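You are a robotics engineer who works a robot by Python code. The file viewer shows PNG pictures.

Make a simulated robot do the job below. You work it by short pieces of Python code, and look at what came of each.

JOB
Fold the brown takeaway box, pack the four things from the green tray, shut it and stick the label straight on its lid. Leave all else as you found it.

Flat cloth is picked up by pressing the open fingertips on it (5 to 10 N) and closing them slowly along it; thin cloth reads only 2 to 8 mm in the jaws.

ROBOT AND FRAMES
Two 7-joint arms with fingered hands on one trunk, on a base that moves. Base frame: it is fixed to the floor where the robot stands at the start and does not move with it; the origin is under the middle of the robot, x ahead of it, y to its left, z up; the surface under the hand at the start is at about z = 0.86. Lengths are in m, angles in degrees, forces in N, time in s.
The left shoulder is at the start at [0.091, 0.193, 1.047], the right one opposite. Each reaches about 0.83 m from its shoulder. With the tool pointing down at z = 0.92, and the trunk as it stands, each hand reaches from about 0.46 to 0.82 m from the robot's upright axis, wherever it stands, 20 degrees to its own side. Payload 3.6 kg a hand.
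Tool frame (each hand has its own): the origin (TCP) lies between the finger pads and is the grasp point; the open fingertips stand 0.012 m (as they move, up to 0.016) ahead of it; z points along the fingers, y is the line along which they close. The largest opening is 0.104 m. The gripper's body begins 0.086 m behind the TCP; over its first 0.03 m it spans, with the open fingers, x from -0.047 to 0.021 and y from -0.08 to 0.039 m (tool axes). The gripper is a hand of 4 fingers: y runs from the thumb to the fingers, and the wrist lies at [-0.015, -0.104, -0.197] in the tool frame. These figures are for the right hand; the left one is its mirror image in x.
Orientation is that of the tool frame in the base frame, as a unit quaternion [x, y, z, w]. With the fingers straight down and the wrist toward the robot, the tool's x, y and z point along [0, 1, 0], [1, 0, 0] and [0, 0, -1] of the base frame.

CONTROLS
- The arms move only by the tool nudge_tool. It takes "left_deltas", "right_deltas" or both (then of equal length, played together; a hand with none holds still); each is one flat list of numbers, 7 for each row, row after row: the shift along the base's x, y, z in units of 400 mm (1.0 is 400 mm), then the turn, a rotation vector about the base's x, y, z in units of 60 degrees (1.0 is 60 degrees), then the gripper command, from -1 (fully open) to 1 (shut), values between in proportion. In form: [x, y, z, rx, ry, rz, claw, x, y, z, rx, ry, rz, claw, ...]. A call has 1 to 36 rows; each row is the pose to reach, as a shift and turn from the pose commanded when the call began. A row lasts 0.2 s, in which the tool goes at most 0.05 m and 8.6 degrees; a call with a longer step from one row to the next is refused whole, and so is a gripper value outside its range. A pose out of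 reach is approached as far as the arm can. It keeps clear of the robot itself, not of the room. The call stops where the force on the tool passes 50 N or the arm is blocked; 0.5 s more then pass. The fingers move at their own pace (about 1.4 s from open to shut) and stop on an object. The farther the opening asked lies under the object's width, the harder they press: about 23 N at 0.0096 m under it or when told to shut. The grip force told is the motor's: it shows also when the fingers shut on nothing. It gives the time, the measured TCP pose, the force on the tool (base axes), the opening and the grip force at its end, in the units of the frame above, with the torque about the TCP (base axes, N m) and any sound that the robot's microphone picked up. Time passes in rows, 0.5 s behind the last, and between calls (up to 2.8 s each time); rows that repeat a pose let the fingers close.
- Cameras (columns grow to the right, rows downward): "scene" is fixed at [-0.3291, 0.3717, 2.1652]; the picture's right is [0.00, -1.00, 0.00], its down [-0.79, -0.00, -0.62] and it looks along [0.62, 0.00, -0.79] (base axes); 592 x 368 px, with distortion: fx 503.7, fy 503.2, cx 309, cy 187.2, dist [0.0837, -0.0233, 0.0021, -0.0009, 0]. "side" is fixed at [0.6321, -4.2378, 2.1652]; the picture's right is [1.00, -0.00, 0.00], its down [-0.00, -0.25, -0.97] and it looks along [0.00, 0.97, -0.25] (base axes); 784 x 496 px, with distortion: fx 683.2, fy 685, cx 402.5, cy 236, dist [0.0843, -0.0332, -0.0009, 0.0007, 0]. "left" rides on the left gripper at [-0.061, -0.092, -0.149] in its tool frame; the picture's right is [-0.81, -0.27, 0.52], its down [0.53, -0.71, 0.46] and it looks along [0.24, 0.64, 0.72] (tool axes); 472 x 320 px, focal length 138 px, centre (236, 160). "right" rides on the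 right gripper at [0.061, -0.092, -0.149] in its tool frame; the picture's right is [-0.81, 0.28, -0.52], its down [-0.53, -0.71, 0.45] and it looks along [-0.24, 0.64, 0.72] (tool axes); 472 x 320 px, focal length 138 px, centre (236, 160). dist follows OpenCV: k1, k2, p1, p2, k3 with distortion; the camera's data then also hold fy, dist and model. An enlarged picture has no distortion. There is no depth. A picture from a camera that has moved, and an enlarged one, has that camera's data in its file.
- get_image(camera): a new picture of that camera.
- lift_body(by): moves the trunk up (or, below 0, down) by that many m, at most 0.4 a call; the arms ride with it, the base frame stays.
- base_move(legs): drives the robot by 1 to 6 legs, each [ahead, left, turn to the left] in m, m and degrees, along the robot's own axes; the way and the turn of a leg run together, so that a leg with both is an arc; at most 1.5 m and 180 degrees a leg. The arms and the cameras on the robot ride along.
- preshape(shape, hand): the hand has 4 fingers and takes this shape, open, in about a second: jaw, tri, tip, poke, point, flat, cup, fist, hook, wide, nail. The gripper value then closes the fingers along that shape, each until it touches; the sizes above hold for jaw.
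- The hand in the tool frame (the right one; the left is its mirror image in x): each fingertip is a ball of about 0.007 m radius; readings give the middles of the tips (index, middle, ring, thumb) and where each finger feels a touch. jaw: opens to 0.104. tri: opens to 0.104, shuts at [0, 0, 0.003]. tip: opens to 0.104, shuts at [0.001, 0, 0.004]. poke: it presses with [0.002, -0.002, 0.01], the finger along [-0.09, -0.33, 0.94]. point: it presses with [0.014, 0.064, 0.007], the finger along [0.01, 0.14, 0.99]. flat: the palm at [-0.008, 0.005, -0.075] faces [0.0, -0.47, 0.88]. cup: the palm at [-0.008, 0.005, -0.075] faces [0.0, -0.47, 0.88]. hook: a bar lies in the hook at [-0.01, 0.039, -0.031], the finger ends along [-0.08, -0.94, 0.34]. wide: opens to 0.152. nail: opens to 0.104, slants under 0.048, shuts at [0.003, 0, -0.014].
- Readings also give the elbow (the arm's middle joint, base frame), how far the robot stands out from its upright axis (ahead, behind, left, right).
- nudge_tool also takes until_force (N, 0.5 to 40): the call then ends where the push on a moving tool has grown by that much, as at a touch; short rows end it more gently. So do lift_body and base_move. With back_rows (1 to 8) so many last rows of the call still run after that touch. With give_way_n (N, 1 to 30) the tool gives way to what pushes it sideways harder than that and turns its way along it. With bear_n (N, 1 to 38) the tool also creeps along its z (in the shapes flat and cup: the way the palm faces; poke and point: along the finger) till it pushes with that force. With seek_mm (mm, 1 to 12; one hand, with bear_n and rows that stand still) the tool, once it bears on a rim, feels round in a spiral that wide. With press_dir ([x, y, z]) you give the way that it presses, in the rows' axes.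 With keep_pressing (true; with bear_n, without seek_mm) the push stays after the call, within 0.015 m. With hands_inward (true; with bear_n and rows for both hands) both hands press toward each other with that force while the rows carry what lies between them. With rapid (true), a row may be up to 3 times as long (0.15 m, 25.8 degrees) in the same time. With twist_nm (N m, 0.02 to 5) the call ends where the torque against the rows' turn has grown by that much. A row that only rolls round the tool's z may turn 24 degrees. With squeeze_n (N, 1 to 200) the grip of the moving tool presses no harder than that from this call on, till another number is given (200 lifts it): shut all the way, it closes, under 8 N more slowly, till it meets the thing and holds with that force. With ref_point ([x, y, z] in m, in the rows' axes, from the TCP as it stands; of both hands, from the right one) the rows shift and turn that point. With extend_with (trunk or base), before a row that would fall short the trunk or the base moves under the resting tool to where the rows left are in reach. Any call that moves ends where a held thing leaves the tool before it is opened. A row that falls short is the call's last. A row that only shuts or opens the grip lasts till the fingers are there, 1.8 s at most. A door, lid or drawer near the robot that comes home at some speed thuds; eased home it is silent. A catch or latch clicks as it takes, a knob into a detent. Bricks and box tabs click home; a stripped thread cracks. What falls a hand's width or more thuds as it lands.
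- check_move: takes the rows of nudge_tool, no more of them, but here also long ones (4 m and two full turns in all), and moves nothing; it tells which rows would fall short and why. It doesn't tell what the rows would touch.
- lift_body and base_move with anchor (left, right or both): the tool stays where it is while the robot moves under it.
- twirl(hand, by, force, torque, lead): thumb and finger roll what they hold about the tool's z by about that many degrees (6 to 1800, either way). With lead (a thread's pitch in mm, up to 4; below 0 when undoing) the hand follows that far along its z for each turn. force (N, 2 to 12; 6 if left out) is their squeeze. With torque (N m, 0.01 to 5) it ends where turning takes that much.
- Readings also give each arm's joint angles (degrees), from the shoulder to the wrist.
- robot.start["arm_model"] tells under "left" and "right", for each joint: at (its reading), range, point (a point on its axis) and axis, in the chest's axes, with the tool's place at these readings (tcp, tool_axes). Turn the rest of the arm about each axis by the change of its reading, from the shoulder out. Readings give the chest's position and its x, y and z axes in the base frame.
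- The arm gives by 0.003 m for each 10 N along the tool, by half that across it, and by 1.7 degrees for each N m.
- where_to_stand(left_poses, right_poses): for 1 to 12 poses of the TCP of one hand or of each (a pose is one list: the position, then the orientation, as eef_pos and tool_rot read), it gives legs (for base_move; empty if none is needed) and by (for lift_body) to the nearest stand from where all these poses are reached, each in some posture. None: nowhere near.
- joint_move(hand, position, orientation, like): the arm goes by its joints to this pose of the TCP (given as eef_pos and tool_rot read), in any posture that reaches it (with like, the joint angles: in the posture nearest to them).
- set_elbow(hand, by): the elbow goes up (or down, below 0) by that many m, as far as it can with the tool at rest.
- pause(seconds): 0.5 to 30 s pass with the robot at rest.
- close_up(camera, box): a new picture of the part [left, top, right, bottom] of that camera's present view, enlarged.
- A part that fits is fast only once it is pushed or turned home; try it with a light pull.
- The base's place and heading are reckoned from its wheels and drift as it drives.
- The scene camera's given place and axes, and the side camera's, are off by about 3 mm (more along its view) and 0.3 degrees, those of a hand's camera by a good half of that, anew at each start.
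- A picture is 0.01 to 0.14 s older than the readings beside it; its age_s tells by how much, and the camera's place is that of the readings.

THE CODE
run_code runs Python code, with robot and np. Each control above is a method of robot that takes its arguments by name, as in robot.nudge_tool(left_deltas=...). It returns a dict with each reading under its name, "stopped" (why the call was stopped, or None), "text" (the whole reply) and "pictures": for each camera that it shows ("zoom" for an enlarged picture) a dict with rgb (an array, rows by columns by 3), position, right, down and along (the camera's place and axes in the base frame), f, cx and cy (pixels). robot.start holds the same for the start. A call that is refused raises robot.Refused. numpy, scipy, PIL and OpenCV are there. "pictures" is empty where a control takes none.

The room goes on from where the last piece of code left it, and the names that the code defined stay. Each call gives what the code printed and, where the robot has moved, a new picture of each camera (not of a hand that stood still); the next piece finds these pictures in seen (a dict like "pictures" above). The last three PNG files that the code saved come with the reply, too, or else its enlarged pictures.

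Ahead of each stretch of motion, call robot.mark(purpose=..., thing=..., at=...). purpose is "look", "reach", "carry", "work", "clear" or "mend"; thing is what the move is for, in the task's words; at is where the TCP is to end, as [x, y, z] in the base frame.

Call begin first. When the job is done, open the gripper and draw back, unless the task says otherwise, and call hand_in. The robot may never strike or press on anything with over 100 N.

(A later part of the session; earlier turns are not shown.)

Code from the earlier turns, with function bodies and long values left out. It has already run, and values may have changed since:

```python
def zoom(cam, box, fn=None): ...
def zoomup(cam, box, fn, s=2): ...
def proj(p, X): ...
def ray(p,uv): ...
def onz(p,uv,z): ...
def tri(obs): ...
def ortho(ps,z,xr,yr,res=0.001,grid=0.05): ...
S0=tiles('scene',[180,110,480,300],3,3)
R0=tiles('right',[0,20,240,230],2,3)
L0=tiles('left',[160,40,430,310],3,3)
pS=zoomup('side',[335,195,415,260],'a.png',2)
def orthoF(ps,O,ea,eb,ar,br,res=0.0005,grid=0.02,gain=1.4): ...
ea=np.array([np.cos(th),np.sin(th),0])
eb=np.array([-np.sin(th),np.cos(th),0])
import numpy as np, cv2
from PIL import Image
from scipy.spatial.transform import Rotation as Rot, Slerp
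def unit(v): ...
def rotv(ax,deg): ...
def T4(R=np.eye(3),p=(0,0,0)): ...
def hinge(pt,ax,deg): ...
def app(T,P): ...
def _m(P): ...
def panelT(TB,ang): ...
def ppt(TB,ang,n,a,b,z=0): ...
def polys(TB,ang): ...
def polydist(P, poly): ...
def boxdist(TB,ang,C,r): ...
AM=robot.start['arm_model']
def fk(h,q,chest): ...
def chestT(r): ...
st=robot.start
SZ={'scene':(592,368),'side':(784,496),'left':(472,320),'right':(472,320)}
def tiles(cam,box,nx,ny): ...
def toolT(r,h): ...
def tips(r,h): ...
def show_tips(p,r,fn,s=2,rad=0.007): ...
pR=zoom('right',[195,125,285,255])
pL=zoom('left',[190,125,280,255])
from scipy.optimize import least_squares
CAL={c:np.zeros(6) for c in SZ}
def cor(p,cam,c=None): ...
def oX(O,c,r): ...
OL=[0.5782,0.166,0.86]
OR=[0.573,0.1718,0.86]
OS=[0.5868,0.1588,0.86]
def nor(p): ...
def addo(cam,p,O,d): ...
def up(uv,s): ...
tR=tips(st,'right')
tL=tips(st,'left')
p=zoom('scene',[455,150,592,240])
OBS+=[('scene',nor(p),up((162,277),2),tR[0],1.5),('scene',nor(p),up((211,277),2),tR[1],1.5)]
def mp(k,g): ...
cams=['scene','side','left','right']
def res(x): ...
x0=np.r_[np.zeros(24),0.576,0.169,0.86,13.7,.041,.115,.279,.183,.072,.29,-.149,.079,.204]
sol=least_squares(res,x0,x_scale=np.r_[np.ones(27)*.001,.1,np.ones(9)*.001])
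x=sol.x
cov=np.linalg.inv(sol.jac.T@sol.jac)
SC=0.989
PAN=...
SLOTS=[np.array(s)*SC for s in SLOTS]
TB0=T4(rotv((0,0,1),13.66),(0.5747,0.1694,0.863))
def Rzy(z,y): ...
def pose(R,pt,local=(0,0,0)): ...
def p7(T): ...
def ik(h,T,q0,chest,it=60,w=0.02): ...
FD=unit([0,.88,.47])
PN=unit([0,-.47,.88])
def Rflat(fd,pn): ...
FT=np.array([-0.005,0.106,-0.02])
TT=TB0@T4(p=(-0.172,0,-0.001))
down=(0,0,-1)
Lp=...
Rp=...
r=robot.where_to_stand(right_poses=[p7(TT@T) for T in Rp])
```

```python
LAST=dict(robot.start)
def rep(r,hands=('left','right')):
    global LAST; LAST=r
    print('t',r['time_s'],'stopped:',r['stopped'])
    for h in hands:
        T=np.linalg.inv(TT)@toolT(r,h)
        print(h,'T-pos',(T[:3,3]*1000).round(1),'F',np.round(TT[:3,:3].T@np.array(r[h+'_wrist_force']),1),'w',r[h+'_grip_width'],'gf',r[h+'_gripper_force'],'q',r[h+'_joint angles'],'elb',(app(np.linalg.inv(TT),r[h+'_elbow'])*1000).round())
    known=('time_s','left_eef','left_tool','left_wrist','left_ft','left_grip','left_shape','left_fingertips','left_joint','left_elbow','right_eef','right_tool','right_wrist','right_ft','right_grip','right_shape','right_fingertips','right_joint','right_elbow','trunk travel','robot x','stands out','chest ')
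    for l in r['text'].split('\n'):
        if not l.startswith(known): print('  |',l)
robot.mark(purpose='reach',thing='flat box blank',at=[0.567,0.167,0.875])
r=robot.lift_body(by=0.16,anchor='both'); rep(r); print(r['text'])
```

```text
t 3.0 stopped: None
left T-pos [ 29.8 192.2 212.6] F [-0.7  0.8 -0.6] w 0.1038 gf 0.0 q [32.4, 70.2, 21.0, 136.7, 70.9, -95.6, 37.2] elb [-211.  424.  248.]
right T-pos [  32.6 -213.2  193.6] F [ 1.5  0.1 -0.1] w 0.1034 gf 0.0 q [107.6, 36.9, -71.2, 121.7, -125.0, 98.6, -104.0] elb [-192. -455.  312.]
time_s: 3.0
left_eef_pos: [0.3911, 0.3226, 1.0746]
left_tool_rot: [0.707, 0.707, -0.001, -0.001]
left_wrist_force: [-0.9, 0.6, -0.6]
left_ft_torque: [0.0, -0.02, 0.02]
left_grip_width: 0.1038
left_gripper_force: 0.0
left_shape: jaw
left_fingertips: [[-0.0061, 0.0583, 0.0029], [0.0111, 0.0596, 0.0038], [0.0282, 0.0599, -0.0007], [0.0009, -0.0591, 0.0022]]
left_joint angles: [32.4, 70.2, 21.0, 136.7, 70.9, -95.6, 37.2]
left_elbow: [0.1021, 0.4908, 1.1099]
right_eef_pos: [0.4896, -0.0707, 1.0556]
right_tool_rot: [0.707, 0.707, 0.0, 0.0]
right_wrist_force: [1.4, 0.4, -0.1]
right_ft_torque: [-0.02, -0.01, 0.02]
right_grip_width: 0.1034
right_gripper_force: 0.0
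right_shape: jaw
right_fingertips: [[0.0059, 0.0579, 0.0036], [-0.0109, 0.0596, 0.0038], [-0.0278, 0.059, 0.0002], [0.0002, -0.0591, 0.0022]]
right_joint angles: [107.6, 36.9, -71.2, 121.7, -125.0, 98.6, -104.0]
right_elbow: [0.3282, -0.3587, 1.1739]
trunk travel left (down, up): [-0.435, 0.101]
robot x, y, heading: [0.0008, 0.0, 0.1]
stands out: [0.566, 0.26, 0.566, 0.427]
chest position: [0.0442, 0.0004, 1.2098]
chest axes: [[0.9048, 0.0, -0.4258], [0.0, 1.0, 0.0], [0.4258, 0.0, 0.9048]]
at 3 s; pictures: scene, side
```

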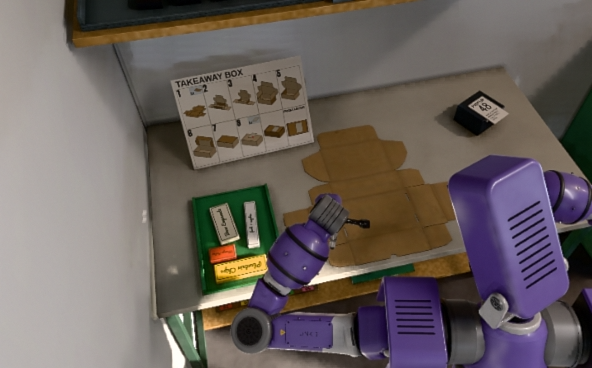

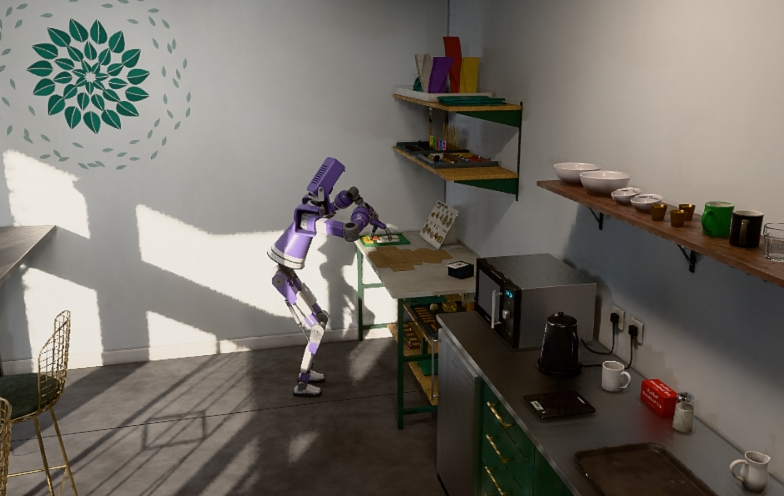

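```python
def delta(T0,T,g):
    return list(map(float,np.r_[(T[:3,3]-T0[:3,3])/0.4,np.degrees(Rot.from_matrix(T[:3,:3]@T0[:3,:3].T).as_rotvec())/60,g]))
def interp(T0,T1,s):
    rv=Rot.from_matrix(T1[:3,:3]@T0[:3,:3].T).as_rotvec()
    return T4(Rot.from_rotvec(rv*s).as_matrix()@T0[:3,:3],T0[:3,3]*(1-s)+T1[:3,3]*s)
def iktrack(h,Ts,q,chest,n=6):
    out=[]; Tp=fk(h,q,chest)[0]
    for T in Ts:
        for s in np.linspace(0,1,n+1)[1:]: q,e=ik(h,interp(Tp,T,s),q,chest)
        Tp=T; out.append((q.copy(),e,fk(h,q,chest)[1]))
    return out
ch=chestT(LAST)
for D in (0.30,0.34):
    G=T4(p=(D,0,0.862))
    for h,P in (('left',Lp),('right',Rp)):
        print(D,h)
        for q,e,pts in iktrack(h,[G@T for T in P],LAST[h+'_joint angles'],ch): print('  ',q.round(),round(e,3),'elb',pts[3].round(2),'wr',pts[5].round(2))
        T0=toolT(LAST,h)
        r=robot.check_move(**{h+'_deltas':sum([delta(T0,G@T,-1) for T in P],[])}); print(r['text'])
```

```text
0.3 left
   [ 65.  19. -61. 115.  12. -99.  64.] 0.0 elb [0.27 0.27 0.98] wr [0.36 0.02 1.07]
   [  72.   23.  -86.  137.   12. -114.   91.] 0.0 elb [0.28 0.29 1.  ] wr [0.23 0.01 1.07]
   [ 116.   -5. -135.  139.   29. -114.  155.] 0.0 elb [0.37 0.14 1.19] wr [0.16 0.01 1.03]
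   [ 109.    8. -121.  143.   37. -105.  140.] 0.0 elb [0.37 0.21 1.15] wr [0.18 0.01 1.07]
   [ 139.   26. -146.  121.  -45.    3.  128.] 0.021 elb [0.34 0.31 1.3 ] wr [0.38 0.13 1.08]
left hand would fall short: row 5 (row 5: joint 4 at its end (1 is at the shoulder); short by 0.077 m and 82.0 degrees; another posture of the arm reaches the last pose; with extend_with the robot looks for a place from which the rows are in reach)
left fingertips at the last pose, as now bent (base frame): [[0.354, -0.028, 0.873], [0.371, -0.029, 0.872], [0.388, -0.03, 0.876], [0.36, 0.089, 0.873]]
0.3 right
   [ 115.   43. -146.   72. -163.  -56. -135.] 0.001 elb [ 0.3  -0.39  1.18] wr [ 0.49 -0.36  0.96]
   [ 138.   68. -146.  111. -163.  -35. -129.] 0.075 elb [ 0.19 -0.47  1.23] wr [ 0.39 -0.34  1.06]
   [ 136.   77. -146.  120. -163.  -31. -132.] 0.113 elb [ 0.15 -0.49  1.21] wr [ 0.34 -0.34  1.05]
   [ 117.  123. -146.  143. -163.  -11. -171.] 0.221 elb [-0.1  -0.46  1.17] wr [ 0.12 -0.35  1.01]
   [ 126.  118. -146.  143. -163.    2. -166.] 0.175 elb [-0.06 -0.48  1.15] wr [ 0.16 -0.34  1.03]
   [ 125.  146. -146.  138. -163.   -7. -171.] 0.209 elb [-0.18 -0.38  1.13] wr [ 0.08 -0.37  1.  ]
   [ 147.   43. -146.  135. -115.    7. -171.] 0.101 elb [ 0.28 -0.39  1.31] wr [ 0.33 -0.18  1.12]
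right hand would fall short: row 1, 2, 3, 4, 5, 6, 7 (row 1: joint 7 at its end (1 is at the shoulder); short by 0.126 m and 43.0 degrees; another posture of the arm reaches the last pose; with extend_with the robot looks for a place from which the rows are in reach)
right fingertips at the last pose, as now bent (base frame): [[0.33, -0.06, 0.89], [0.347, -0.059, 0.889], [0.364, -0.059, 0.893], [0.336, -0.177, 0.891]]
0.34 left
   [ 68.  18. -59. 107.  14. -95.  61.] 0.0 elb [0.28 0.26 0.99] wr [0.4  0.02 1.07]
   [  58.   21.  -68.  132.    4. -111.   71.] 0.0 elb [0.24 0.28 0.96] wr [0.27 0.02 1.07]
   [  58.   24.  -84.  136.  -23. -108.   77.] 0.0 elb [0.23 0.29 0.95] wr [0.2  0.01 1.03]
   [  38.   13.  -60.  138.  -16. -114.   53.] 0.0 elb [0.14 0.24 0.9 ] wr [0.22 0.02 1.07]
   [ 69.  39. -57. 113.  76. -70. -31.] 0.0 elb [0.25 0.37 1.02] wr [0.42 0.13 1.07]
every row is in reach
left fingertips at the last pose, as now bent (base frame): [[0.394, -0.028, 0.873], [0.411, -0.029, 0.872], [0.428, -0.03, 0.876], [0.4, 0.089, 0.873]]
0.34 right
   [ 111.   37. -143.   58. -163.  -63. -131.] 0.0 elb [ 0.32 -0.36  1.16] wr [ 0.53 -0.36  0.96]
   [ 135.   62. -146.  103. -163.  -39. -128.] 0.036 elb [ 0.22 -0.46  1.23] wr [ 0.42 -0.35  1.05]
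   [ 136.   71. -146.  114. -163.  -34. -131.] 0.085 elb [ 0.18 -0.48  1.22] wr [ 0.37 -0.34  1.05]
   [ -32.   50.  -16.  130. -163.   -5. -171.] 0.075 elb [-0.1  -0.43  1.07] wr [ 0.07 -0.26  0.9 ]
   [ -23.   56.  -10.  141. -163.   12. -171.] 0.0 elb [-0.05 -0.45  1.06] wr [ 0.15 -0.26  0.97]
   [ -39.   29.    3.  128. -163.   -2. -171.] 0.045 elb [-0.17 -0.34  1.06] wr [ 0.07 -0.28  0.9 ]
   [ 152.   34. -146.  125. -163.  -13. -118.] 0.167 elb [ 0.29 -0.36  1.34] wr [ 0.39 -0.16  1.15]
right hand would fall short: row 1, 2, 3, 4, 5, 6, 7 (row 1: joint 7 at its end (1 is at the shoulder); short by 0.129 m and 44.0 degrees; another posture of the arm reaches the last pose; with extend_with the robot looks for a place from which the rows are in reach)
right fingertips at the last pose, as now bent (base frame): [[0.37, -0.06, 0.89], [0.387, -0.059, 0.889], [0.404, -0.059, 0.893], [0.376, -0.177, 0.891]]
at 3 s; pictures: scene, side
```

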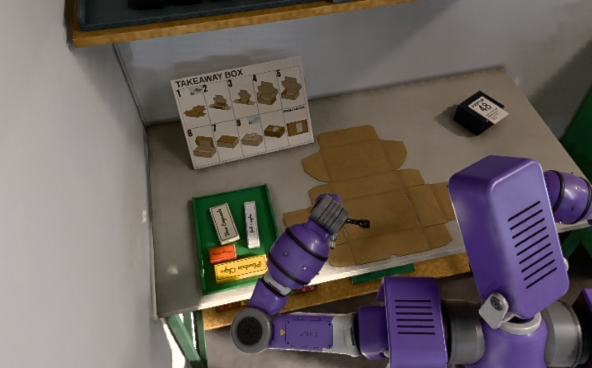

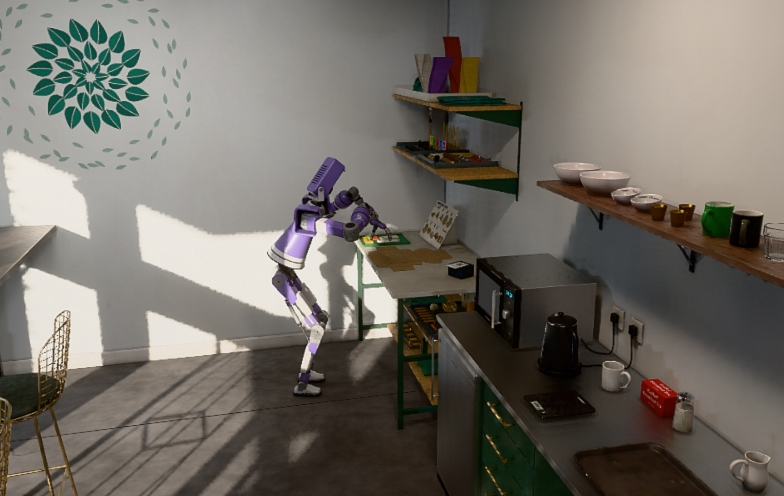

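```python
def _ang(ax,u,v):
    u=u-ax*(u@ax); v=v-ax*(v@ax); return np.degrees(np.arctan2(ax@np.cross(u,v),u@v))
def _three(R,a1,a2,a3):
    # R=R1 R2 R3
    v=R@a3; c12=a1@a2
    al=(c12*(a2@a3)-a1@v)/(c12**2-1); be=(c12*(a1@v)-a2@a3)/(c12**2-1); cr=np.cross(a1,a2)
    g2=(1-al*al-be*be-2*al*be*c12)/(cr@cr)
    if g2<0: return []
    o=[]
    for s in(1,-1):
        z=al*a1+be*a2+s*np.sqrt(g2)*cr
        t2=_ang(a2,a3,z); t1=_ang(a1,z,v); R3=(rotv(a1,t1)@rotv(a2,t2)).T@R
        t3=_ang(a3,a2,R3@a2); o.append((t1,t2,t3))
    return o
wrap=lambda a:(np.array(a)+180)%360-180
def aik(h,T,chest,psi):
    m=AM[h]; P=np.array(m['point']); A=np.array([unit(a) for a in m['axis']]); at=np.array(m['at']); lo,hi=np.array(m['range']).T
    Tc=np.linalg.inv(chest)@T; U,_,Vt=np.linalg.svd(np.array(m['tool_axes']).T); T0=T4(U@Vt,m['tcp'])
    G=Tc@np.linalg.inv(T0); W=app(G,P[5]); S=P[1]; d=np.linalg.norm(W-S)
    u=P[5]-P[3]; v=S-P[3]; a=A[3]; up_=u-a*(u@a); vp=v-a*(v@a); dp2=d*d-(a@(u-v))**2
    c=(up_@up_+vp@vp-dp2)/(2*np.linalg.norm(up_)*np.linalg.norm(vp))
    if abs(c)>1: return []
    out=[]
    for t4 in (_ang(a,u,v)+np.degrees(np.arccos(c)),_ang(a,u,v)-np.degrees(np.arccos(c))):
        q4=wrap(at[3]+t4)
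        if not lo[3]<=q4<=hi[3]: continue
        R4=rotv(a,t4); W0=P[3]+R4@u
        n0=unit(W0-S); e0=P[3]-S; e0=unit(e0-n0*(e0@n0))
        n=unit(W-S); dn=chest[:3,:3].T@np.array([0,0,-1.]); e=unit(dn-n*(dn@n)); e=rotv(n,psi*(1 if h=='left' else -1))@e
        Rs=np.array([n,e,np.cross(n,e)]).T@np.array([n0,e0,np.cross(n0,e0)])
        for t in _three(Rs,*A[:3]):
            qs=wrap(at[:3]+t)
            if np.any(qs<lo[:3]) or np.any(qs>hi[:3]): continue
            for w in _three((Rs@R4).T@G[:3,:3],*A[4:]):
                qw=wrap(at[4:]+w)
                if np.any(qw<lo[4:]) or np.any(qw>hi[4:]): continue
                out.append(np.r_[qs,q4,qw])
    return out
D=0.34; G=T4(p=(D,0,0.862))
for h,P in (('left',Lp),('right',Rp)):
    for i,T in enumerate(P):
        print(h,i)
        for psi in (20,50,80):
            for q in aik(h,G@T,ch,psi): print('   ',psi,q.round(),fk(h,q,ch)[1][3].round(2))
```

```text
left 0
    20 [ 52.   4. -39. 107.  -4. -97.  38.] [0.22 0.2  0.93]
    50 [ 70.  19. -61. 107.  16. -94.  63.] [0.29 0.27 0.99]
    80 [ 94.  25. -90. 107.  32. -84.  86.] [0.34 0.3  1.09]
    80 [  94.   25.  -90.  107. -148.   84.  -94.] [0.34 0.3  1.09]
left 1
    20 [  40.   10.  -52.  132.  -12. -109.   48.] [0.16 0.23 0.91]
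    50 [  64.   23.  -73.  132.    9. -110.   78.] [0.26 0.29 0.97]
    80 [  93.   24. -100.  132.   27. -101.  105.] [0.33 0.3  1.09]
    80 [  93.   24. -100.  132. -153.  101.  -75.] [0.33 0.3  1.09]
left 2
    20 [ 35.  17. -64. 136. -36. -96.  55.] [0.12 0.26 0.9 ]
    20 [  35.   17.  -64.  136.  144.   96. -125.] [0.12 0.26 0.9 ]
    50 [  62.   24.  -88.  136.  -20. -110.   81.] [0.24 0.29 0.97]
    50 [ 62.  24. -88. 136. 160. 110. -99.] [0.24 0.29 0.97]
    80 [  91.   19. -112.  136.    1. -115.  111.] [0.33 0.27 1.07]
left 3
    20 [  38.   13.  -60.  138.  -16. -114.   53.] [0.14 0.24 0.9 ]
    20 [  38.   13.  -60.  138.  164.  114. -127.] [0.14 0.24 0.9 ]
    80 [  93.   21. -105.  138.   26. -108.  115.] [0.34 0.28 1.08]
    80 [  93.   21. -105.  138. -154.  108.  -65.] [0.34 0.28 1.08]
left 4
    20 [  46.   13.  -21.  113.   55. -103.  -45.] [0.2  0.25 0.92]
    20 [  46.   13.  -21.  113. -125.  103.  135.] [0.2  0.25 0.92]
    50 [ 60.  33. -45. 113.  71. -80. -34.] [0.23 0.35 0.99]
    50 [  60.   33.  -45.  113. -109.   80.  146.] [0.23 0.35 0.99]
    80 [ 87.  44. -81. 113.  84. -54. -28.] [0.28 0.39 1.09]
    80 [ 87.  44. -81. 113. -96.  54. 152.] [0.28 0.39 1.09]
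right 0
    20 [  59.   21.   -1.   58.   77. -100.  -93.] [ 0.25 -0.3   0.97]
    20 [  59.   21.   -1.   58. -103.  100.   87.] [ 0.25 -0.3   0.97]
    50 [ 63.  34. -30.  58. 103. -85. -93.] [ 0.24 -0.36  1.01]
    50 [ 63.  34. -30.  58. -77.  85.  87.] [ 0.24 -0.36  1.01]
    80 [  76.   44.  -65.   58.  131.  -72. -100.] [ 0.26 -0.39  1.06]
    80 [ 76.  44. -65.  58. -49.  72.  80.] [ 0.26 -0.39  1.06]
right 1
    20 [ 37.  22.  12. 104.  87. -98. -62.] [ 0.15 -0.31  0.93]
    20 [ 37.  22.  12. 104. -93.  98. 118.] [ 0.15 -0.31  0.93]
    50 [ 35.  44.  -7. 104. 105. -74. -65.] [ 0.13 -0.41  0.98]
    50 [ 35.  44.  -7. 104. -75.  74. 115.] [ 0.13 -0.41  0.98]
    80 [ 51.  65. -40. 104. 128. -52. -77.] [ 0.15 -0.47  1.08]
    80 [ 51.  65. -40. 104. -52.  52. 103.] [ 0.15 -0.47  1.08]
right 2
    20 [  25.   19.   19.  115.   88. -101.  -62.] [ 0.09 -0.3   0.91]
    20 [ 25.  19.  19. 115. -92. 101. 118.] [ 0.09 -0.3   0.91]
    50 [ 19.  43.   5. 115. 103. -75. -64.] [ 0.07 -0.4   0.97]
    50 [ 19.  43.   5. 115. -77.  75. 116.] [ 0.07 -0.4   0.97]
    80 [ 24.  67. -17. 115. 123. -51. -76.] [ 0.09 -0.48  1.07]
    80 [ 24.  67. -17. 115. -57.  51. 104.] [ 0.09 -0.48  1.07]
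right 3
    80 [-34.   1.  14. 130.  85. -52. -95.] [-0.19 -0.2   1.02]
    80 [-34.   1.  14. 130. -95.  52.  85.] [-0.19 -0.2   1.02]
right 4
    20 [-17.  -7.  20. 141.  68. -70. -69.] [-0.13 -0.16  0.95]
    20 [ -17.   -7.   20.  141. -112.   70.  111.] [-0.13 -0.16  0.95]
    50 [-24.  19.   8. 141.  68. -43. -56.] [-0.14 -0.3   0.99]
    50 [ -24.   19.    8.  141. -112.   43.  124.] [-0.14 -0.3   0.99]
    80 [-25.  47.  -4. 141.  48. -18. -26.] [-0.08 -0.42  1.04]
    80 [ -25.   47.   -4.  141. -132.   18.  154.] [-0.08 -0.42  1.04]
right 5
    50 [-22. -22.  35. 129.  80. -57. -87.] [-0.14 -0.09  0.98]
    50 [ -22.  -22.   35.  129. -100.   57.   93.] [-0.14 -0.09  0.98]
    80 [-34.   1.  18. 129.  88. -29. -83.] [-0.19 -0.21  1.02]
    80 [-34.   1.  18. 129. -92.  29.  97.] [-0.19 -0.21  1.02]
right 6
    20 [  40.   18.   -6.  121.   63. -112.  -51.] [ 0.16 -0.29  0.92]
    20 [  40.   18.   -6.  121. -117.  112.  129.] [ 0.16 -0.29  0.92]
    50 [ 48.  42. -27. 121.  78. -87. -42.] [ 0.18 -0.39  0.99]
    50 [  48.   42.  -27.  121. -102.   87.  138.] [ 0.18 -0.39  0.99]
    80 [ 77.  60. -66. 121.  91. -60. -39.] [ 0.21 -0.45  1.1 ]
    80 [ 77.  60. -66. 121. -89.  60. 141.] [ 0.21 -0.45  1.1 ]
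at 3 s; pictures: none, as the robot has not moved
```

```python
r=robot.base_move(legs=[[0.0774,0.0384,13.56]]); rep(r); print(r['robot x, y, heading'],r['chest position'],r['chest axes'])
r=robot.preshape(shape='flat',hand='right'); rep(r,['right']); print(r['right_fingertips'])
```

```text
t 4.6 stopped: None
left T-pos [ 46.7 320.9 213.3] F [ 0.8  0.3 -0.7] w 0.1038 gf 0.1 q [32.5, 70.3, 21.0, 136.7, 71.0, -95.6, 37.2] elb [-243.  489.  248.]
right T-pos [142.5 -72.5 193. ] F [-0.5  0.2  0.4] w 0.1039 gf 0.0 q [107.7, 36.9, -71.1, 121.7, -125.0, 98.7, -104.0] elb [ -22. -360.  315.]
[0.0685, 0.0499, 13.0] [0.1141, 0.0584, 1.2103] [[0.881, 0.2049, -0.4264], [-0.2267, 0.974, -0.0005], [0.4152, 0.0971, 0.9045]]
t 5.5 stopped: None
right T-pos [142.3 -72.6 193.5] F [ 0.  -0.3  0.5] w 0.0001 gf 0.0 q [107.7, 36.9, -71.1, 121.7, -124.9, 98.7, -104.0] elb [ -23. -358.  311.]
[[0.0109, 0.0919, -0.0186], [-0.0108, 0.1054, -0.0181], [-0.0318, 0.0946, -0.0218], [0.0473, 0.0528, -0.0448]]
at 6 s; pictures: scene, right, left, side
```

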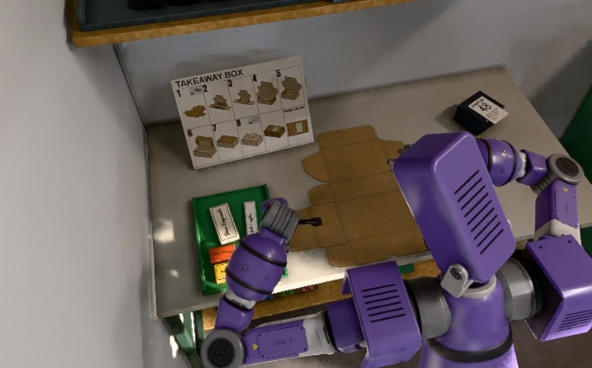

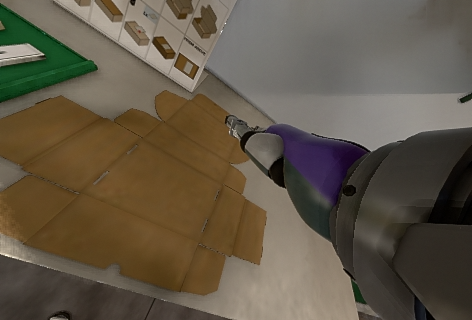

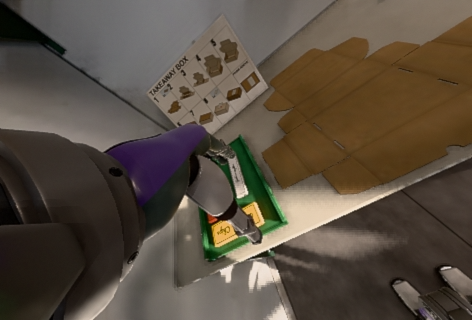

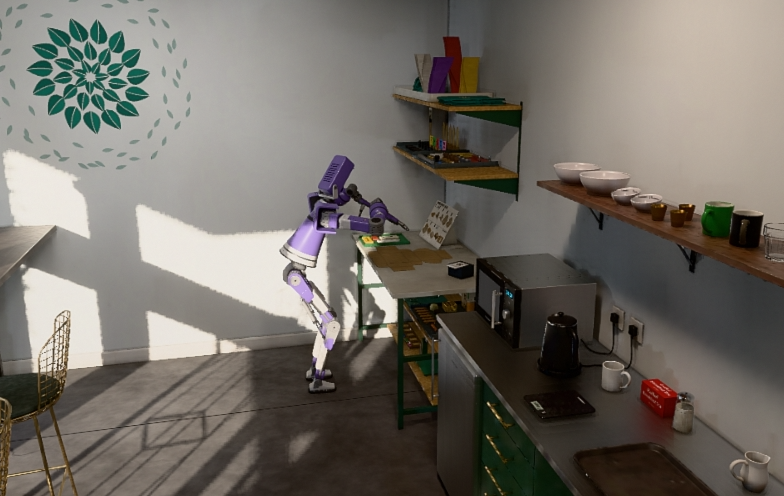

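```python
r=robot.preshape(shape='wide',hand='right'); rep(r,['right']); print(r['right_fingertips'])
def Z(cam,box): return cor(zoom(cam,box),cam)
p=Z('side',[355,190,425,250])
T=toolT(r,'right')
im=orthoF(p,T[:3,3]-0.015*T[:3,0],-T[:3,2],-T[:3,1],(-0.03,0.25),(-0.14,0.16),res=0.0003,grid=0.02,gain=1.6); Image.fromarray(im).save('a.png')
show_tips(p,r,'b.png',1)
```

```text
t 6.4 stopped: None
right T-pos [142.2 -72.7 193.5] F [-1.2  0.4 -0.3] w 0.1261 gf 0.0 q [107.7, 36.9, -71.1, 121.7, -124.9, 98.7, -104.0] elb [ -22. -360.  311.]
[[0.0067, 0.0832, -0.0145], [-0.0117, 0.0837, -0.0122], [-0.028, 0.0849, -0.0175], [0.0097, -0.075, -0.0079]]
at 6 s; pictures: scene, right, side, a.png, b.png
```

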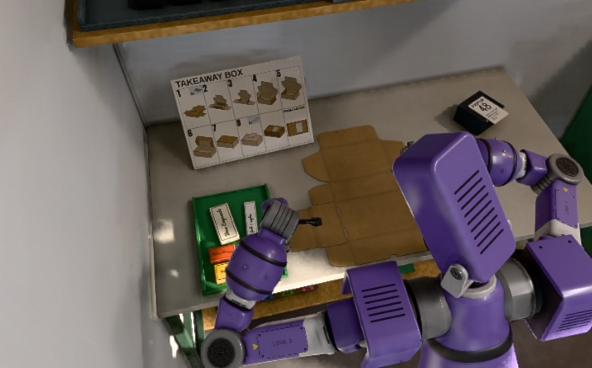

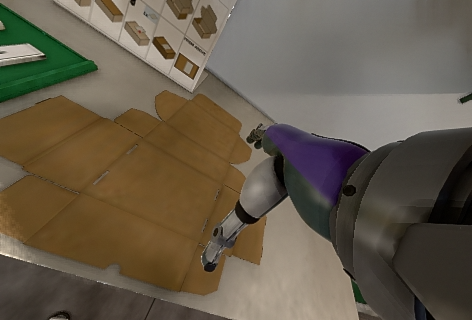

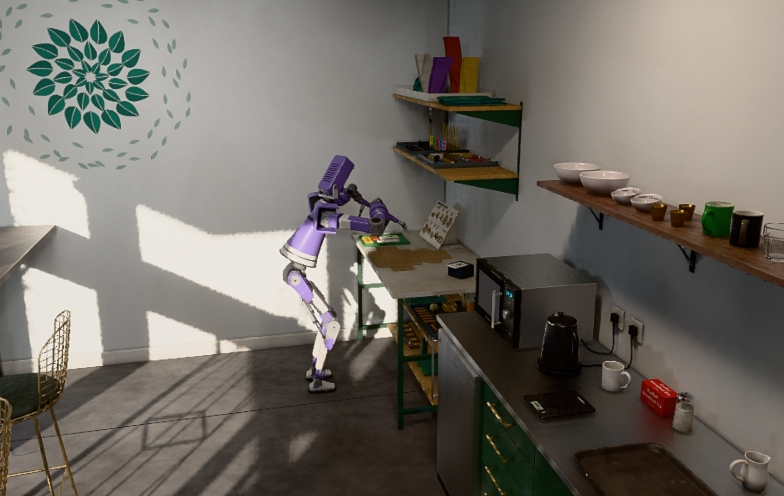

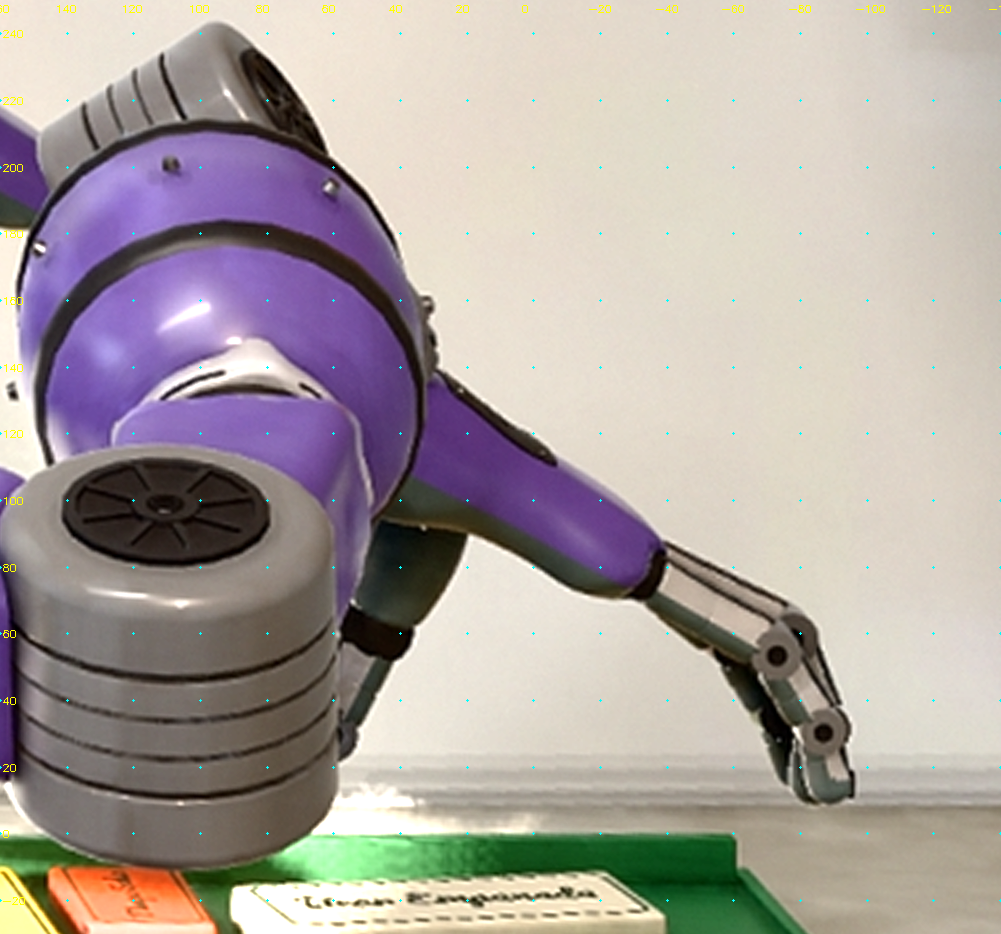

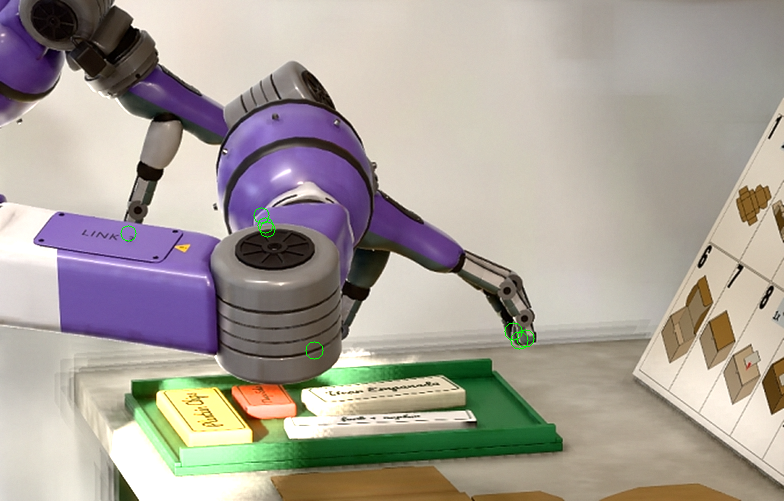

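```python
def TILES(cam,box,nx,ny): return [cor(p,cam) for p in tiles(cam,box,nx,ny)]
def overlay(p,TB,ang,fn=None,s=2,gain=1.5,extra=None,names=None):
    im=cv2.resize(p['rgb'],None,fx=s,fy=s,interpolation=cv2.INTER_CUBIC); im=np.clip(im*float(gain),0,255).astype(np.uint8)
    def line(A,B,col):
        X=A+np.linspace(0,1,12)[:,None]*(B-A); u=proj(p,X); ok=(X-p['position'])@p['along']>0.02
        u=((u+0.5)*s-0.5)
        for i in range(11):
            if ok[i] and ok[i+1] and np.abs(u[i:i+2]).max()<2e4: cv2.line(im,tuple((u[i]*16).astype(int).tolist()),tuple((u[i+1]*16).astype(int).tolist()),col,1,cv2.LINE_AA,4)
    if TB is not None:
        for n,P in polys(TB,ang).items():
            if names and n not in names: continue
            for i in range(len(P)): line(P[i],P[(i+1)%len(P)],(0,255,255))
    for P in (extra or []):
        for i in range(len(P)-1): line(np.array(P[i]),np.array(P[i+1]),(255,0,255))
    if fn: Image.fromarray(im).save(fn)
    return im
def brown(rgb):
    f=rgb.astype(np.float32)+4; f=cv2.GaussianBlur(f,(0,0),0.7)
    return (f[...,0]-f[...,2])/(f[...,0]+f[...,2]), f[...,1]/f[...,0]
def edgepts(names=None,step=0.008):
    o=[]
    for n,(par,pt,ax,poly) in PAN.items():
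        if names and n not in names: continue
        P=np.array(poly)/1e3
        for i in range(len(P)):
            A,B=P[i],P[(i+1)%len(P)]; L=np.linalg.norm(B-A)
            if L<0.012: continue
            d=(B-A)/L
            for t in np.arange(0.004,L-0.003,step):
                Q=A+d*t; nn=np.array([d[1],-d[0]])
                if polydist(np.array([[*(Q+nn*0.001),0]]),P)[0]==0: nn=-nn
                o.append((n,np.r_[Q,0],np.r_[d,0],np.r_[nn,0]))
    return o
def fitbox(pics,TB,ang,free=('x','y','yaw'),names=None,rng=(0.012,0.006,0.003,0.003),verbose=True):
    E=edgepts(names); ang=dict(ang); BR=[brown(p['rgb']) for p in pics]
    def mk(x):
        T=TB.copy(); a=dict(ang); d=np.zeros(6)
        for k,v in zip(free,x):
            if k in('x','y','z','roll','pitch','yaw'): d[('x','y','z','roll','pitch','yaw').index(k)]=v
            else: a[k]=a.get(k,0)+v
        return T@T4(Rot.from_rotvec(np.radians(d[3:])).as_matrix(),d[:3]/1e3),a
    x=np.zeros(len(free)); nm=np.array([e[0] for e in E]); Q=np.array([e[1] for e in E]); Dd=np.array([e[2] for e in E]); Nn=np.array([e[3] for e in E])
    def world(x,V):
        Ts=panelT(*mk(x)); o=np.zeros_like(V)
        for n in set(nm): o[nm==n]=app(Ts[n],V[nm==n])
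        return o
    for R_ in rng:
        X=world(x,Q); X2=world(x,Q+Dd*0.002); X3=world(x,Q+Nn*0.002); M=[]
        for p,(br,gr) in zip(pics,BR):
            u=proj(p,X); t=proj(p,X2)-u; o=proj(p,X3)-u; dep=(X-p['position'])@p['along']; H,W=br.shape
            for i in np.where((dep>0.03)&(u[:,0]>8)&(u[:,1]>8)&(u[:,0]<W-8)&(u[:,1]<H-8))[0]:
                n2=unit([t[i,1],-t[i,0]]); n2*=np.sign(n2@o[i]); sc=p['f']/dep[i]; L=max(5,int(R_*sc))+3
                ss=np.arange(-L,L+1.); uu=(u[i]+ss[:,None]*n2).astype(np.float32)
                if uu.min()<0 or uu[:,0].max()>W-1 or uu[:,1].max()>H-1: continue
                v=cv2.remap(br,uu[None,:,0],uu[None,:,1],cv2.INTER_LINEAR)[0]; g=cv2.remap(gr,uu[None,:,0],uu[None,:,1],cv2.INTER_LINEAR)[0]
                lo_,hi_=np.median(v[-3:]),np.median(v[:3])
                if hi_<0.3 or hi_-lo_<0.17 or not 0.55<np.median(g[:3])<0.85: continue
                k=np.where((v[:-1]>=(lo_+hi_)/2)&(v[1:]<(lo_+hi_)/2))[0]
                if len(k)!=1: continue
                k=k[0]; s0=ss[k]+(v[k]-(lo_+hi_)/2)/(v[k]-v[k+1]); M.append((p,i,u[i]+s0*n2,n2,sc))
        grp={}
        for m in M: grp.setdefault(id(m[0]),[]).append(m)
        grp=[(g[0][0],np.array([m[1] for m in g]),np.array([m[2] for m in g]),np.array([m[3] for m in g]),np.array([m[4] for m in g])) for g in grp.values()]
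        def f(x):
            X=world(x,Q); return np.r_[np.concatenate([((proj(p,X[i])-uv)*n2).sum(1)/sc*1e3 for p,i,uv,n2,sc in grp]),x*0.02]
        s=least_squares(f,x,loss='cauchy',f_scale=max(0.6,R_*200)); x=s.x
    if verbose: print('n',len(M),'med',np.median(np.abs(s.fun[:len(M)])).round(2),dict(zip(free,x.round(2))),{n:int(sum(nm[m[1]]==n for m in M)) for n in set(nm[[m[1] for m in M]])})
    return mk(x)
R1=TILES('right',[0,80,280,300],3,3); L1=TILES('left',[250,20,472,210],3,3)
for ps in (R1,L1,R1+L1): TB,_=fitbox(ps,TB0,{},free=('x','y','z','yaw'))
Image.fromarray(orthoF(R1,TB[:3,3]-[0,0,0.001],TB[:3,0],TB[:3,1],(-0.2,-0.1),(-0.31,0.31),grid=0.01)).save('a.png')
Image.fromarray(orthoF(L1,TB[:3,3]-[0,0,0.001],TB[:3,0],TB[:3,1],(-0.2,-0.0),(-0.21,0.41),grid=0.01)).save('b.png')
```

```text
n 254 med 0.24 {'x': np.float64(-0.52), 'y': np.float64(1.58), 'z': np.float64(1.39), 'yaw': np.float64(0.07)} {np.str_('lR'): 27, np.str_('oL'): 5, np.str_('BR'): 11, np.str_('FL'): 7, np.str_('lid'): 5, np.str_('base'): 2, np.str_('lF'): 40, np.str_('lL'): 30, np.str_('sR'): 5, np.str_('F'): 30, np.str_('iL'): 27, np.str_('FR'): 20, np.str_('iR'): 27, np.str_('oR'): 3, np.str_('BL'): 15}
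n 244 med 0.49 {'x': np.float64(-1.17), 'y': np.float64(4.53), 'z': np.float64(0.35), 'yaw': np.float64(0.09)} {np.str_('lR'): 28, np.str_('oL'): 5, np.str_('B'): 1, np.str_('BR'): 27, np.str_('lid'): 6, np.str_('FL'): 25, np.str_('base'): 4, np.str_('lF'): 43, np.str_('lL'): 25, np.str_('F'): 21, np.str_('iL'): 36, np.str_('iR'): 7, np.str_('oR'): 2, np.str_('BL'): 14}
n 499 med 0.8 {'x': np.float64(-0.61), 'y': np.float64(2.99), 'z': np.float64(-0.17), 'yaw': np.float64(0.14)} {np.str_('lR'): 55, np.str_('B'): 1, np.str_('BL'): 31, np.str_('BR'): 42, np.str_('FL'): 31, np.str_('lid'): 9, np.str_('base'): 5, np.str_('lF'): 84, np.str_('lL'): 54, np.str_('sR'): 5, np.str_('F'): 50, np.str_('iL'): 61, np.str_('FR'): 20, np.str_('iR'): 35, np.str_('oR'): 4, np.str_('oL'): 12}
at 6 s; pictures: a.png, b.png
```

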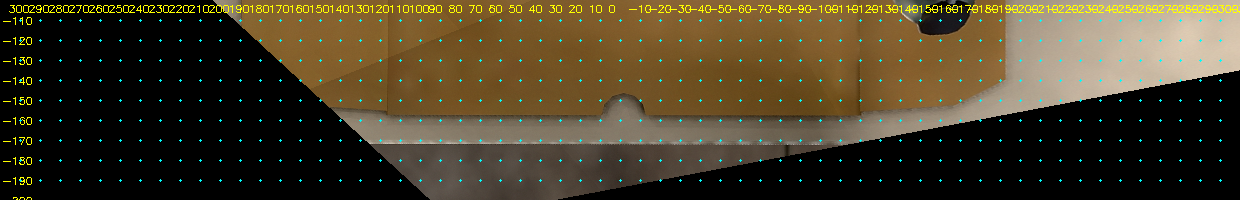

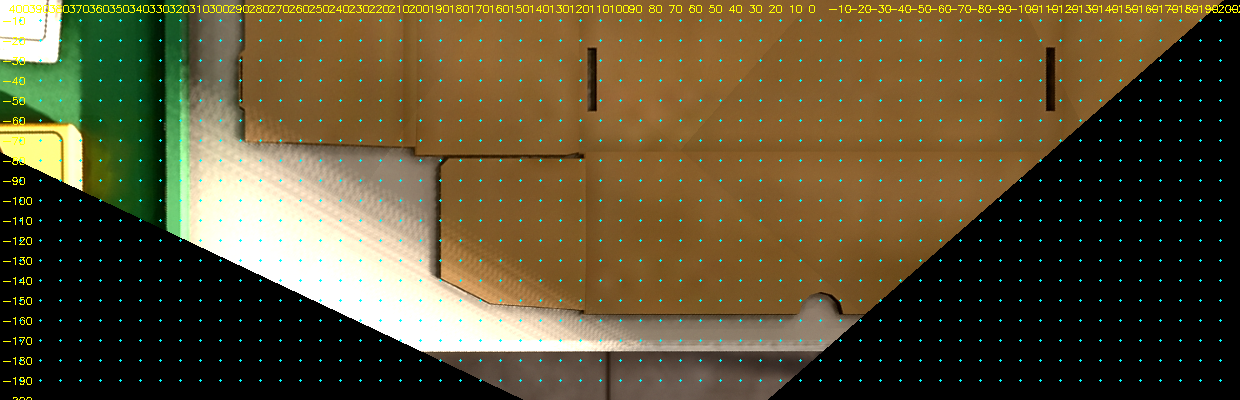

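```python
DRIFT=TB@np.linalg.inv(TB0); DRIFT[2,3]=0
_cor0=cor
def cor(p,cam,c=None):
    q=_cor0(p,cam,c)
    if cam in('scene','side'):
        q['position']=app(DRIFT,q['position'])
        for k in('right','down','along'): q[k]=DRIFT[:3,:3]@q[k]
    return q
TB[2,3]=0.863
TT=TB@T4(p=(-0.1715,0,-0.001)); TTi=np.linalg.inv(TT)
def seg(A,B,r0,r1,n):
    s=np.linspace(0,1,n)[:,None]; return np.c_[np.array(A)*(1-s)+np.array(B)*s,r0*(1-s)+r1*s]
def tipsfor(shape,g):
    o=(1-g)/2
    if shape=='wide':
        yf=0.007+0.077*o; yt=-0.008-0.067*o; zf=np.interp(yf,[.007,.033,.059,.084],[.004,.008,.0038,-.0125]); zt=np.interp(-yt,[.008,.033,.059,.075],[.003,.006,.002,-.008])
    else:
        yf=0.007+0.0525*o; yt=-0.008-0.051*o; zf=np.interp(yf,[.007,.033,.06],[.004,.008,.0038]); zt=np.interp(-yt,[.008,.033,.059],[.003,.006,.002])
    return np.array([[.006,yf,zf-.0005],[-.011,yf,zf],[-.028,yf,zf-.004],[0.0,yt,zt]])
def handmodel(h,tp):
    # tp in right-hand convention; returns spheres (x,y,z,r), labels
    S=[];Lb=[]
    def add(s,l): S.append(s); Lb.extend([l]*len(s))
    for i,(x,l1,l2) in enumerate(((.013,.049,.044),(-.011,.052,.047),(-.034,.049,.043))):
        M=np.array([x,.029,-.083]); t=tp[i]; d=t-M; L=min(np.linalg.norm(d),l1+l2-1e-4); e=unit(d); n=unit(np.cross(e,[1,0,0]))
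        a=(l1*l1-l2*l2+L*L)/(2*L); Pp=M+e*a+n*np.sqrt(max(0,l1*l1-a*a)); e2=unit(t-Pp); Dp=Pp+(t-Pp)*0.6+unit(np.cross(e2,[1,0,0]))*0.003
        add(seg(M,Pp,.011,.009,6),'prox'); add(seg(Pp,Dp,.009,.009,4),'mid'); add(seg(Dp,t,.008,.007,3)[1:],'tip%d'%i)
    Bt=np.array([.002,-.028,-.09]); t=tp[3]; K=Bt+(t-Bt)*0.42+np.array([0,-.004,0]); J=Bt+(t-Bt)*0.78+np.array([0,-.002,0])
    add(seg(Bt,K,.018,.012,4),'thb'); add(seg(K,J,.010,.010,4),'thm'); add(seg(J,t,.009,.007,3)[1:],'tht')
    for x in(.008,-.012,-.032): add(seg([x,.022,-.086],[x*.6-.004,-.04,-.118],.014,.02,6),'palm')
    add(seg([-.015,-.056,-.133],[-.015,-.085,-.172],.034,.036,3),'cuff'); add(np.array([[-.015,-.104,-.197,.052]]),'wrist')
    add(np.array([[.063,-.098,-.156,.018]]),'cam'); add(seg([.05,-.097,-.158],[.01,-.09,-.17],.008,.008,4),'cam')
    S=np.concatenate(S)
    if h=='left': S[:,0]*=-1
    return S,np.array(Lb)
def handw(h,T,g,shape):
    S,Lb=handmodel(h,tipsfor(shape,g)); return app(T,S[:,:3]),S[:,3],Lb
def clear(h,T,g,shape,TBt,ang,lim=0.012):
    # all in the table frame
    C,r,Lb=handw(h,T,g,shape); o=[]
    for n,d in boxdist(TBt,ang,C,r).items():
        if d.min()<lim:
            for l in set(Lb[d<lim]): o.append((round(d[Lb==l].min()*1e3),n+':'+l))
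    dt=np.where(C[:,0]>0,C[:,2],np.hypot(C[:,0],np.clip(C[:,2],0,None)+np.clip(-0.035-C[:,2],0,None)))-r
    if dt.min()<lim: o.append((round(dt.min()*1e3),'TABLE:'+Lb[dt.argmin()]))
    q=np.maximum(0,np.maximum([0.02,0.31,0]-C,C-[0.37,0.56,0.032])); dt=np.linalg.norm(q,axis=1)-r
    if dt.min()<lim: o.append((round(dt.min()*1e3),'TRAY:'+Lb[dt.argmin()]))
    return ' '.join('%s%+d'%(l,d) for d,l in sorted(o))
def hh(TL,gL,sL,TR,gR,sR):
    A,ra,la=handw('left',TL,gL,sL); B,rb,lb=handw('right',TR,gR,sR)
    d=np.linalg.norm(A[:,None]-B[None],axis=-1)-ra[:,None]-rb[None]; i,j=np.unravel_index(d.argmin(),d.shape); return '%d(%s,%s)'%(d.min()*1e3,la[i],lb[j])
def Ru(u,U,N):
    # tool axes so that the tool direction at u deg from z toward y lies along U, palm side toward N
    a=np.array([0,np.sin(np.radians(u)),np.cos(np.radians(u))]); n=np.array([0,-a[2],a[1]])
    U=unit(U); N=np.array(N,float); N=unit(N-U*(N@U))
    return np.array([U,N,np.cross(U,N)]).T@np.array([a,n,np.cross(a,n)])
MW=np.array([-.0117,.0837,-.0122])
TBs=T4(p=(0.036,-0.01,0.001))
chT=TTi@chestT(LAST)
def backpose(al,u,roll,r=0.066,off=0.008,b=-0.103,TBs=TBs):
    a=np.radians(al); P=app(TBs,[0.0766+r*np.cos(a)+off*np.sin(a),b,r*np.sin(a)-off*np.cos(a)]); ro=np.radians(roll)
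    return pose(Ru(u,(0,1,0),(-np.sin(ro),0,np.cos(ro))),P,MW)
for al,u,roll in((28,28,0),(40,38,20),(60,45,50),(90,45,85),(110,45,100),(135,45,110)):
    T=backpose(al,u,roll); print(al,clear('right',T,-1,'wide',TBs,{'B':al}))
    for psi in (30,60):
        for q in aik('right',T,chT,psi): print('    ',psi,q.round(),fk('right',q,chT)[1][3].round(2))
```

```text
28 BR:prox-9 B:tip2-6 BR:mid-3 BR:tip2-3 B:mid-1 B:tip1+1 BR:palm+2 TABLE:prox+2 BR:tip1+5 B:tip0+9 lid:tip0+9 lid:tip1+9 lR:tip0+10 BR:tip0+12
     30 [ 57.  26.  -9.  62. 108. -95.  92.] [-0.12 -0.33  0.11]
     30 [ 57.  26.  -9.  62. -72.  95. -88.] [-0.12 -0.33  0.11]
     60 [ 64.  39. -39.  62. 134. -81.  84.] [-0.11 -0.38  0.16]
     60 [ 64.  39. -39.  62. -46.  81. -96.] [-0.11 -0.38  0.16]
40 BR:prox-9 BR:palm-5 B:tip2-3 B:tip1+1 BR:tip2+1 B:mid+3 BR:mid+3 TABLE:prox+5 B:tip0+7 BR:tip1+7 lid:tip0+7 lR:tip0+8 lid:tip1+9 BR:tip0+11
     30 [ 53.  25.  -7.  60. 116. -98.  68.] [-0.13 -0.33  0.1 ]
     30 [  53.   25.   -7.   60.  -64.   98. -112.] [-0.13 -0.33  0.1 ]
     60 [ 60.  39. -37.  60. 142. -86.  59.] [-0.13 -0.38  0.14]
     60 [  60.   39.  -37.   60.  -38.   86. -121.] [-0.13 -0.38  0.14]
60 B:tip1+0 B:tip2+0 BR:palm+1 TABLE:wrist+1 BR:prox+3 B:tip0+4 lid:tip0+4 lR:tip0+5 BR:tip2+6 BR:mid+8 BR:tip1+8 lid:tip1+8 B:mid+9 BR:tip0+10 lR:mid+12
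     30 [  53.   25.   -7.   58.  120. -105.   37.] [-0.13 -0.32  0.1 ]
     30 [  53.   25.   -7.   58.  -60.  105. -143.] [-0.13 -0.32  0.1 ]
     60 [ 59.  38. -37.  58. 144. -93.  26.] [-0.13 -0.37  0.14]
     60 [  59.   38.  -37.   58.  -36.   93. -154.] [-0.13 -0.37  0.14]
90 B:tip1+0 B:tip2+2 BR:palm+2 lid:tip0+2 B:tip0+3 lR:tip0+4 BR:prox+6 BR:tip2+7 BR:tip1+8 lid:tip1+8 BR:tip0+9 B:mid+10 BR:mid+10 lR:mid+10 TABLE:wrist+12 lid:mid+12
     30 [  45.   26.   -2.   71.  116. -105.    6.] [-0.17 -0.33  0.08]
     60 [ 51.  42. -31.  71. 139. -91.  -5.] [-0.16 -0.39  0.13]
110 B:tip1+0 B:tip2+0 BR:palm+1 BR:prox+3 B:tip0+4 lid:tip0+4 lR:tip0+5 BR:tip2+6 BR:mid+8 BR:tip1+8 lid:tip1+8 B:mid+9 BR:tip0+10 TABLE:wrist+10 lR:mid+12
     30 [  40.   26.    0.   76.  114. -105.   -8.] [-0.19 -0.33  0.08]
     60 [ 45.  43. -27.  76. 136. -89. -19.] [-0.19 -0.4   0.13]
     60 [ 45.  43. -27.  76. -44.  89. 161.] [-0.19 -0.4   0.13]
135 B:tip2-4 BR:palm-3 BR:prox-3 TABLE:wrist-2 B:tip1+1 BR:tip2+1 B:mid+3 BR:mid+3 B:tip0+8 BR:tip1+8 lid:tip0+8 lR:tip0+9 lid:tip1+9 iR:cuff+10
     30 [  35.   25.    3.   80.  112. -105.  -19.] [-0.21 -0.33  0.07]
     30 [ 35.  25.   3.  80. -68. 105. 161.] [-0.21 -0.33  0.07]
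     60 [ 38.  43. -23.  80. 133. -88. -29.] [-0.21 -0.4   0.12]
     60 [ 38.  43. -23.  80. -47.  88. 151.] [-0.21 -0.4   0.12]
at 6 s; pictures: none, as the robot has not moved
```

```python
TRpre=pose(Ru(28,(0.1,1,0),(0,0,1)),(0.175,-0.245,0.125),MW)
sol=[q for q in aik('right',TRpre,chT,50) if q[5]<0]; print(sol)
print(clear('right',TRpre,-1,'wide',TTi@TB,{},lim=0.12))
robot.mark(purpose='reach',thing='back wall of the box',at=(TT@TRpre)[:3,3].round(3).tolist())
P=p7(TT@TRpre)
r=robot.joint_move(hand='right',position=P[:3],orientation=P[3:],like=sol[0].round(1).tolist()); rep(r); print(r['right_fingertips'])
```

```text
[array([ 64.0883,  47.7859, -17.928 ,  61.4974, 129.9459, -95.8955,  96.024 ])]
iR:mid+100 iR:prox+100 TABLE:prox+102 iR:tip2+110 iR:tip1+111 iR:tip0+112 sR:mid+117 sR:tip1+119 sR:tip2+119
t 12.6 stopped: None
left T-pos [ 48.3 317.2 214.1] F [0.2 0.  0. ] w 0.1038 gf 0.0 q [32.6, 70.3, 21.1, 136.7, 71.1, -95.7, 37.3] elb [-241.  487.  248.]
right T-pos [ 184.5 -274.8  205.3] F [ 0.6 -0.9  0.8] w 0.1513 gf 0.0 q [64.9, 49.7, -21.7, 62.1, 133.0, -94.2, 95.3] elb [-134. -423.  194.]
[[0.0067, 0.0832, -0.0145], [-0.0109, 0.0829, -0.0134], [-0.0288, 0.0833, -0.0172], [0.0002, -0.0838, -0.0153]]
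at 13 s; pictures: scene, right, side
```

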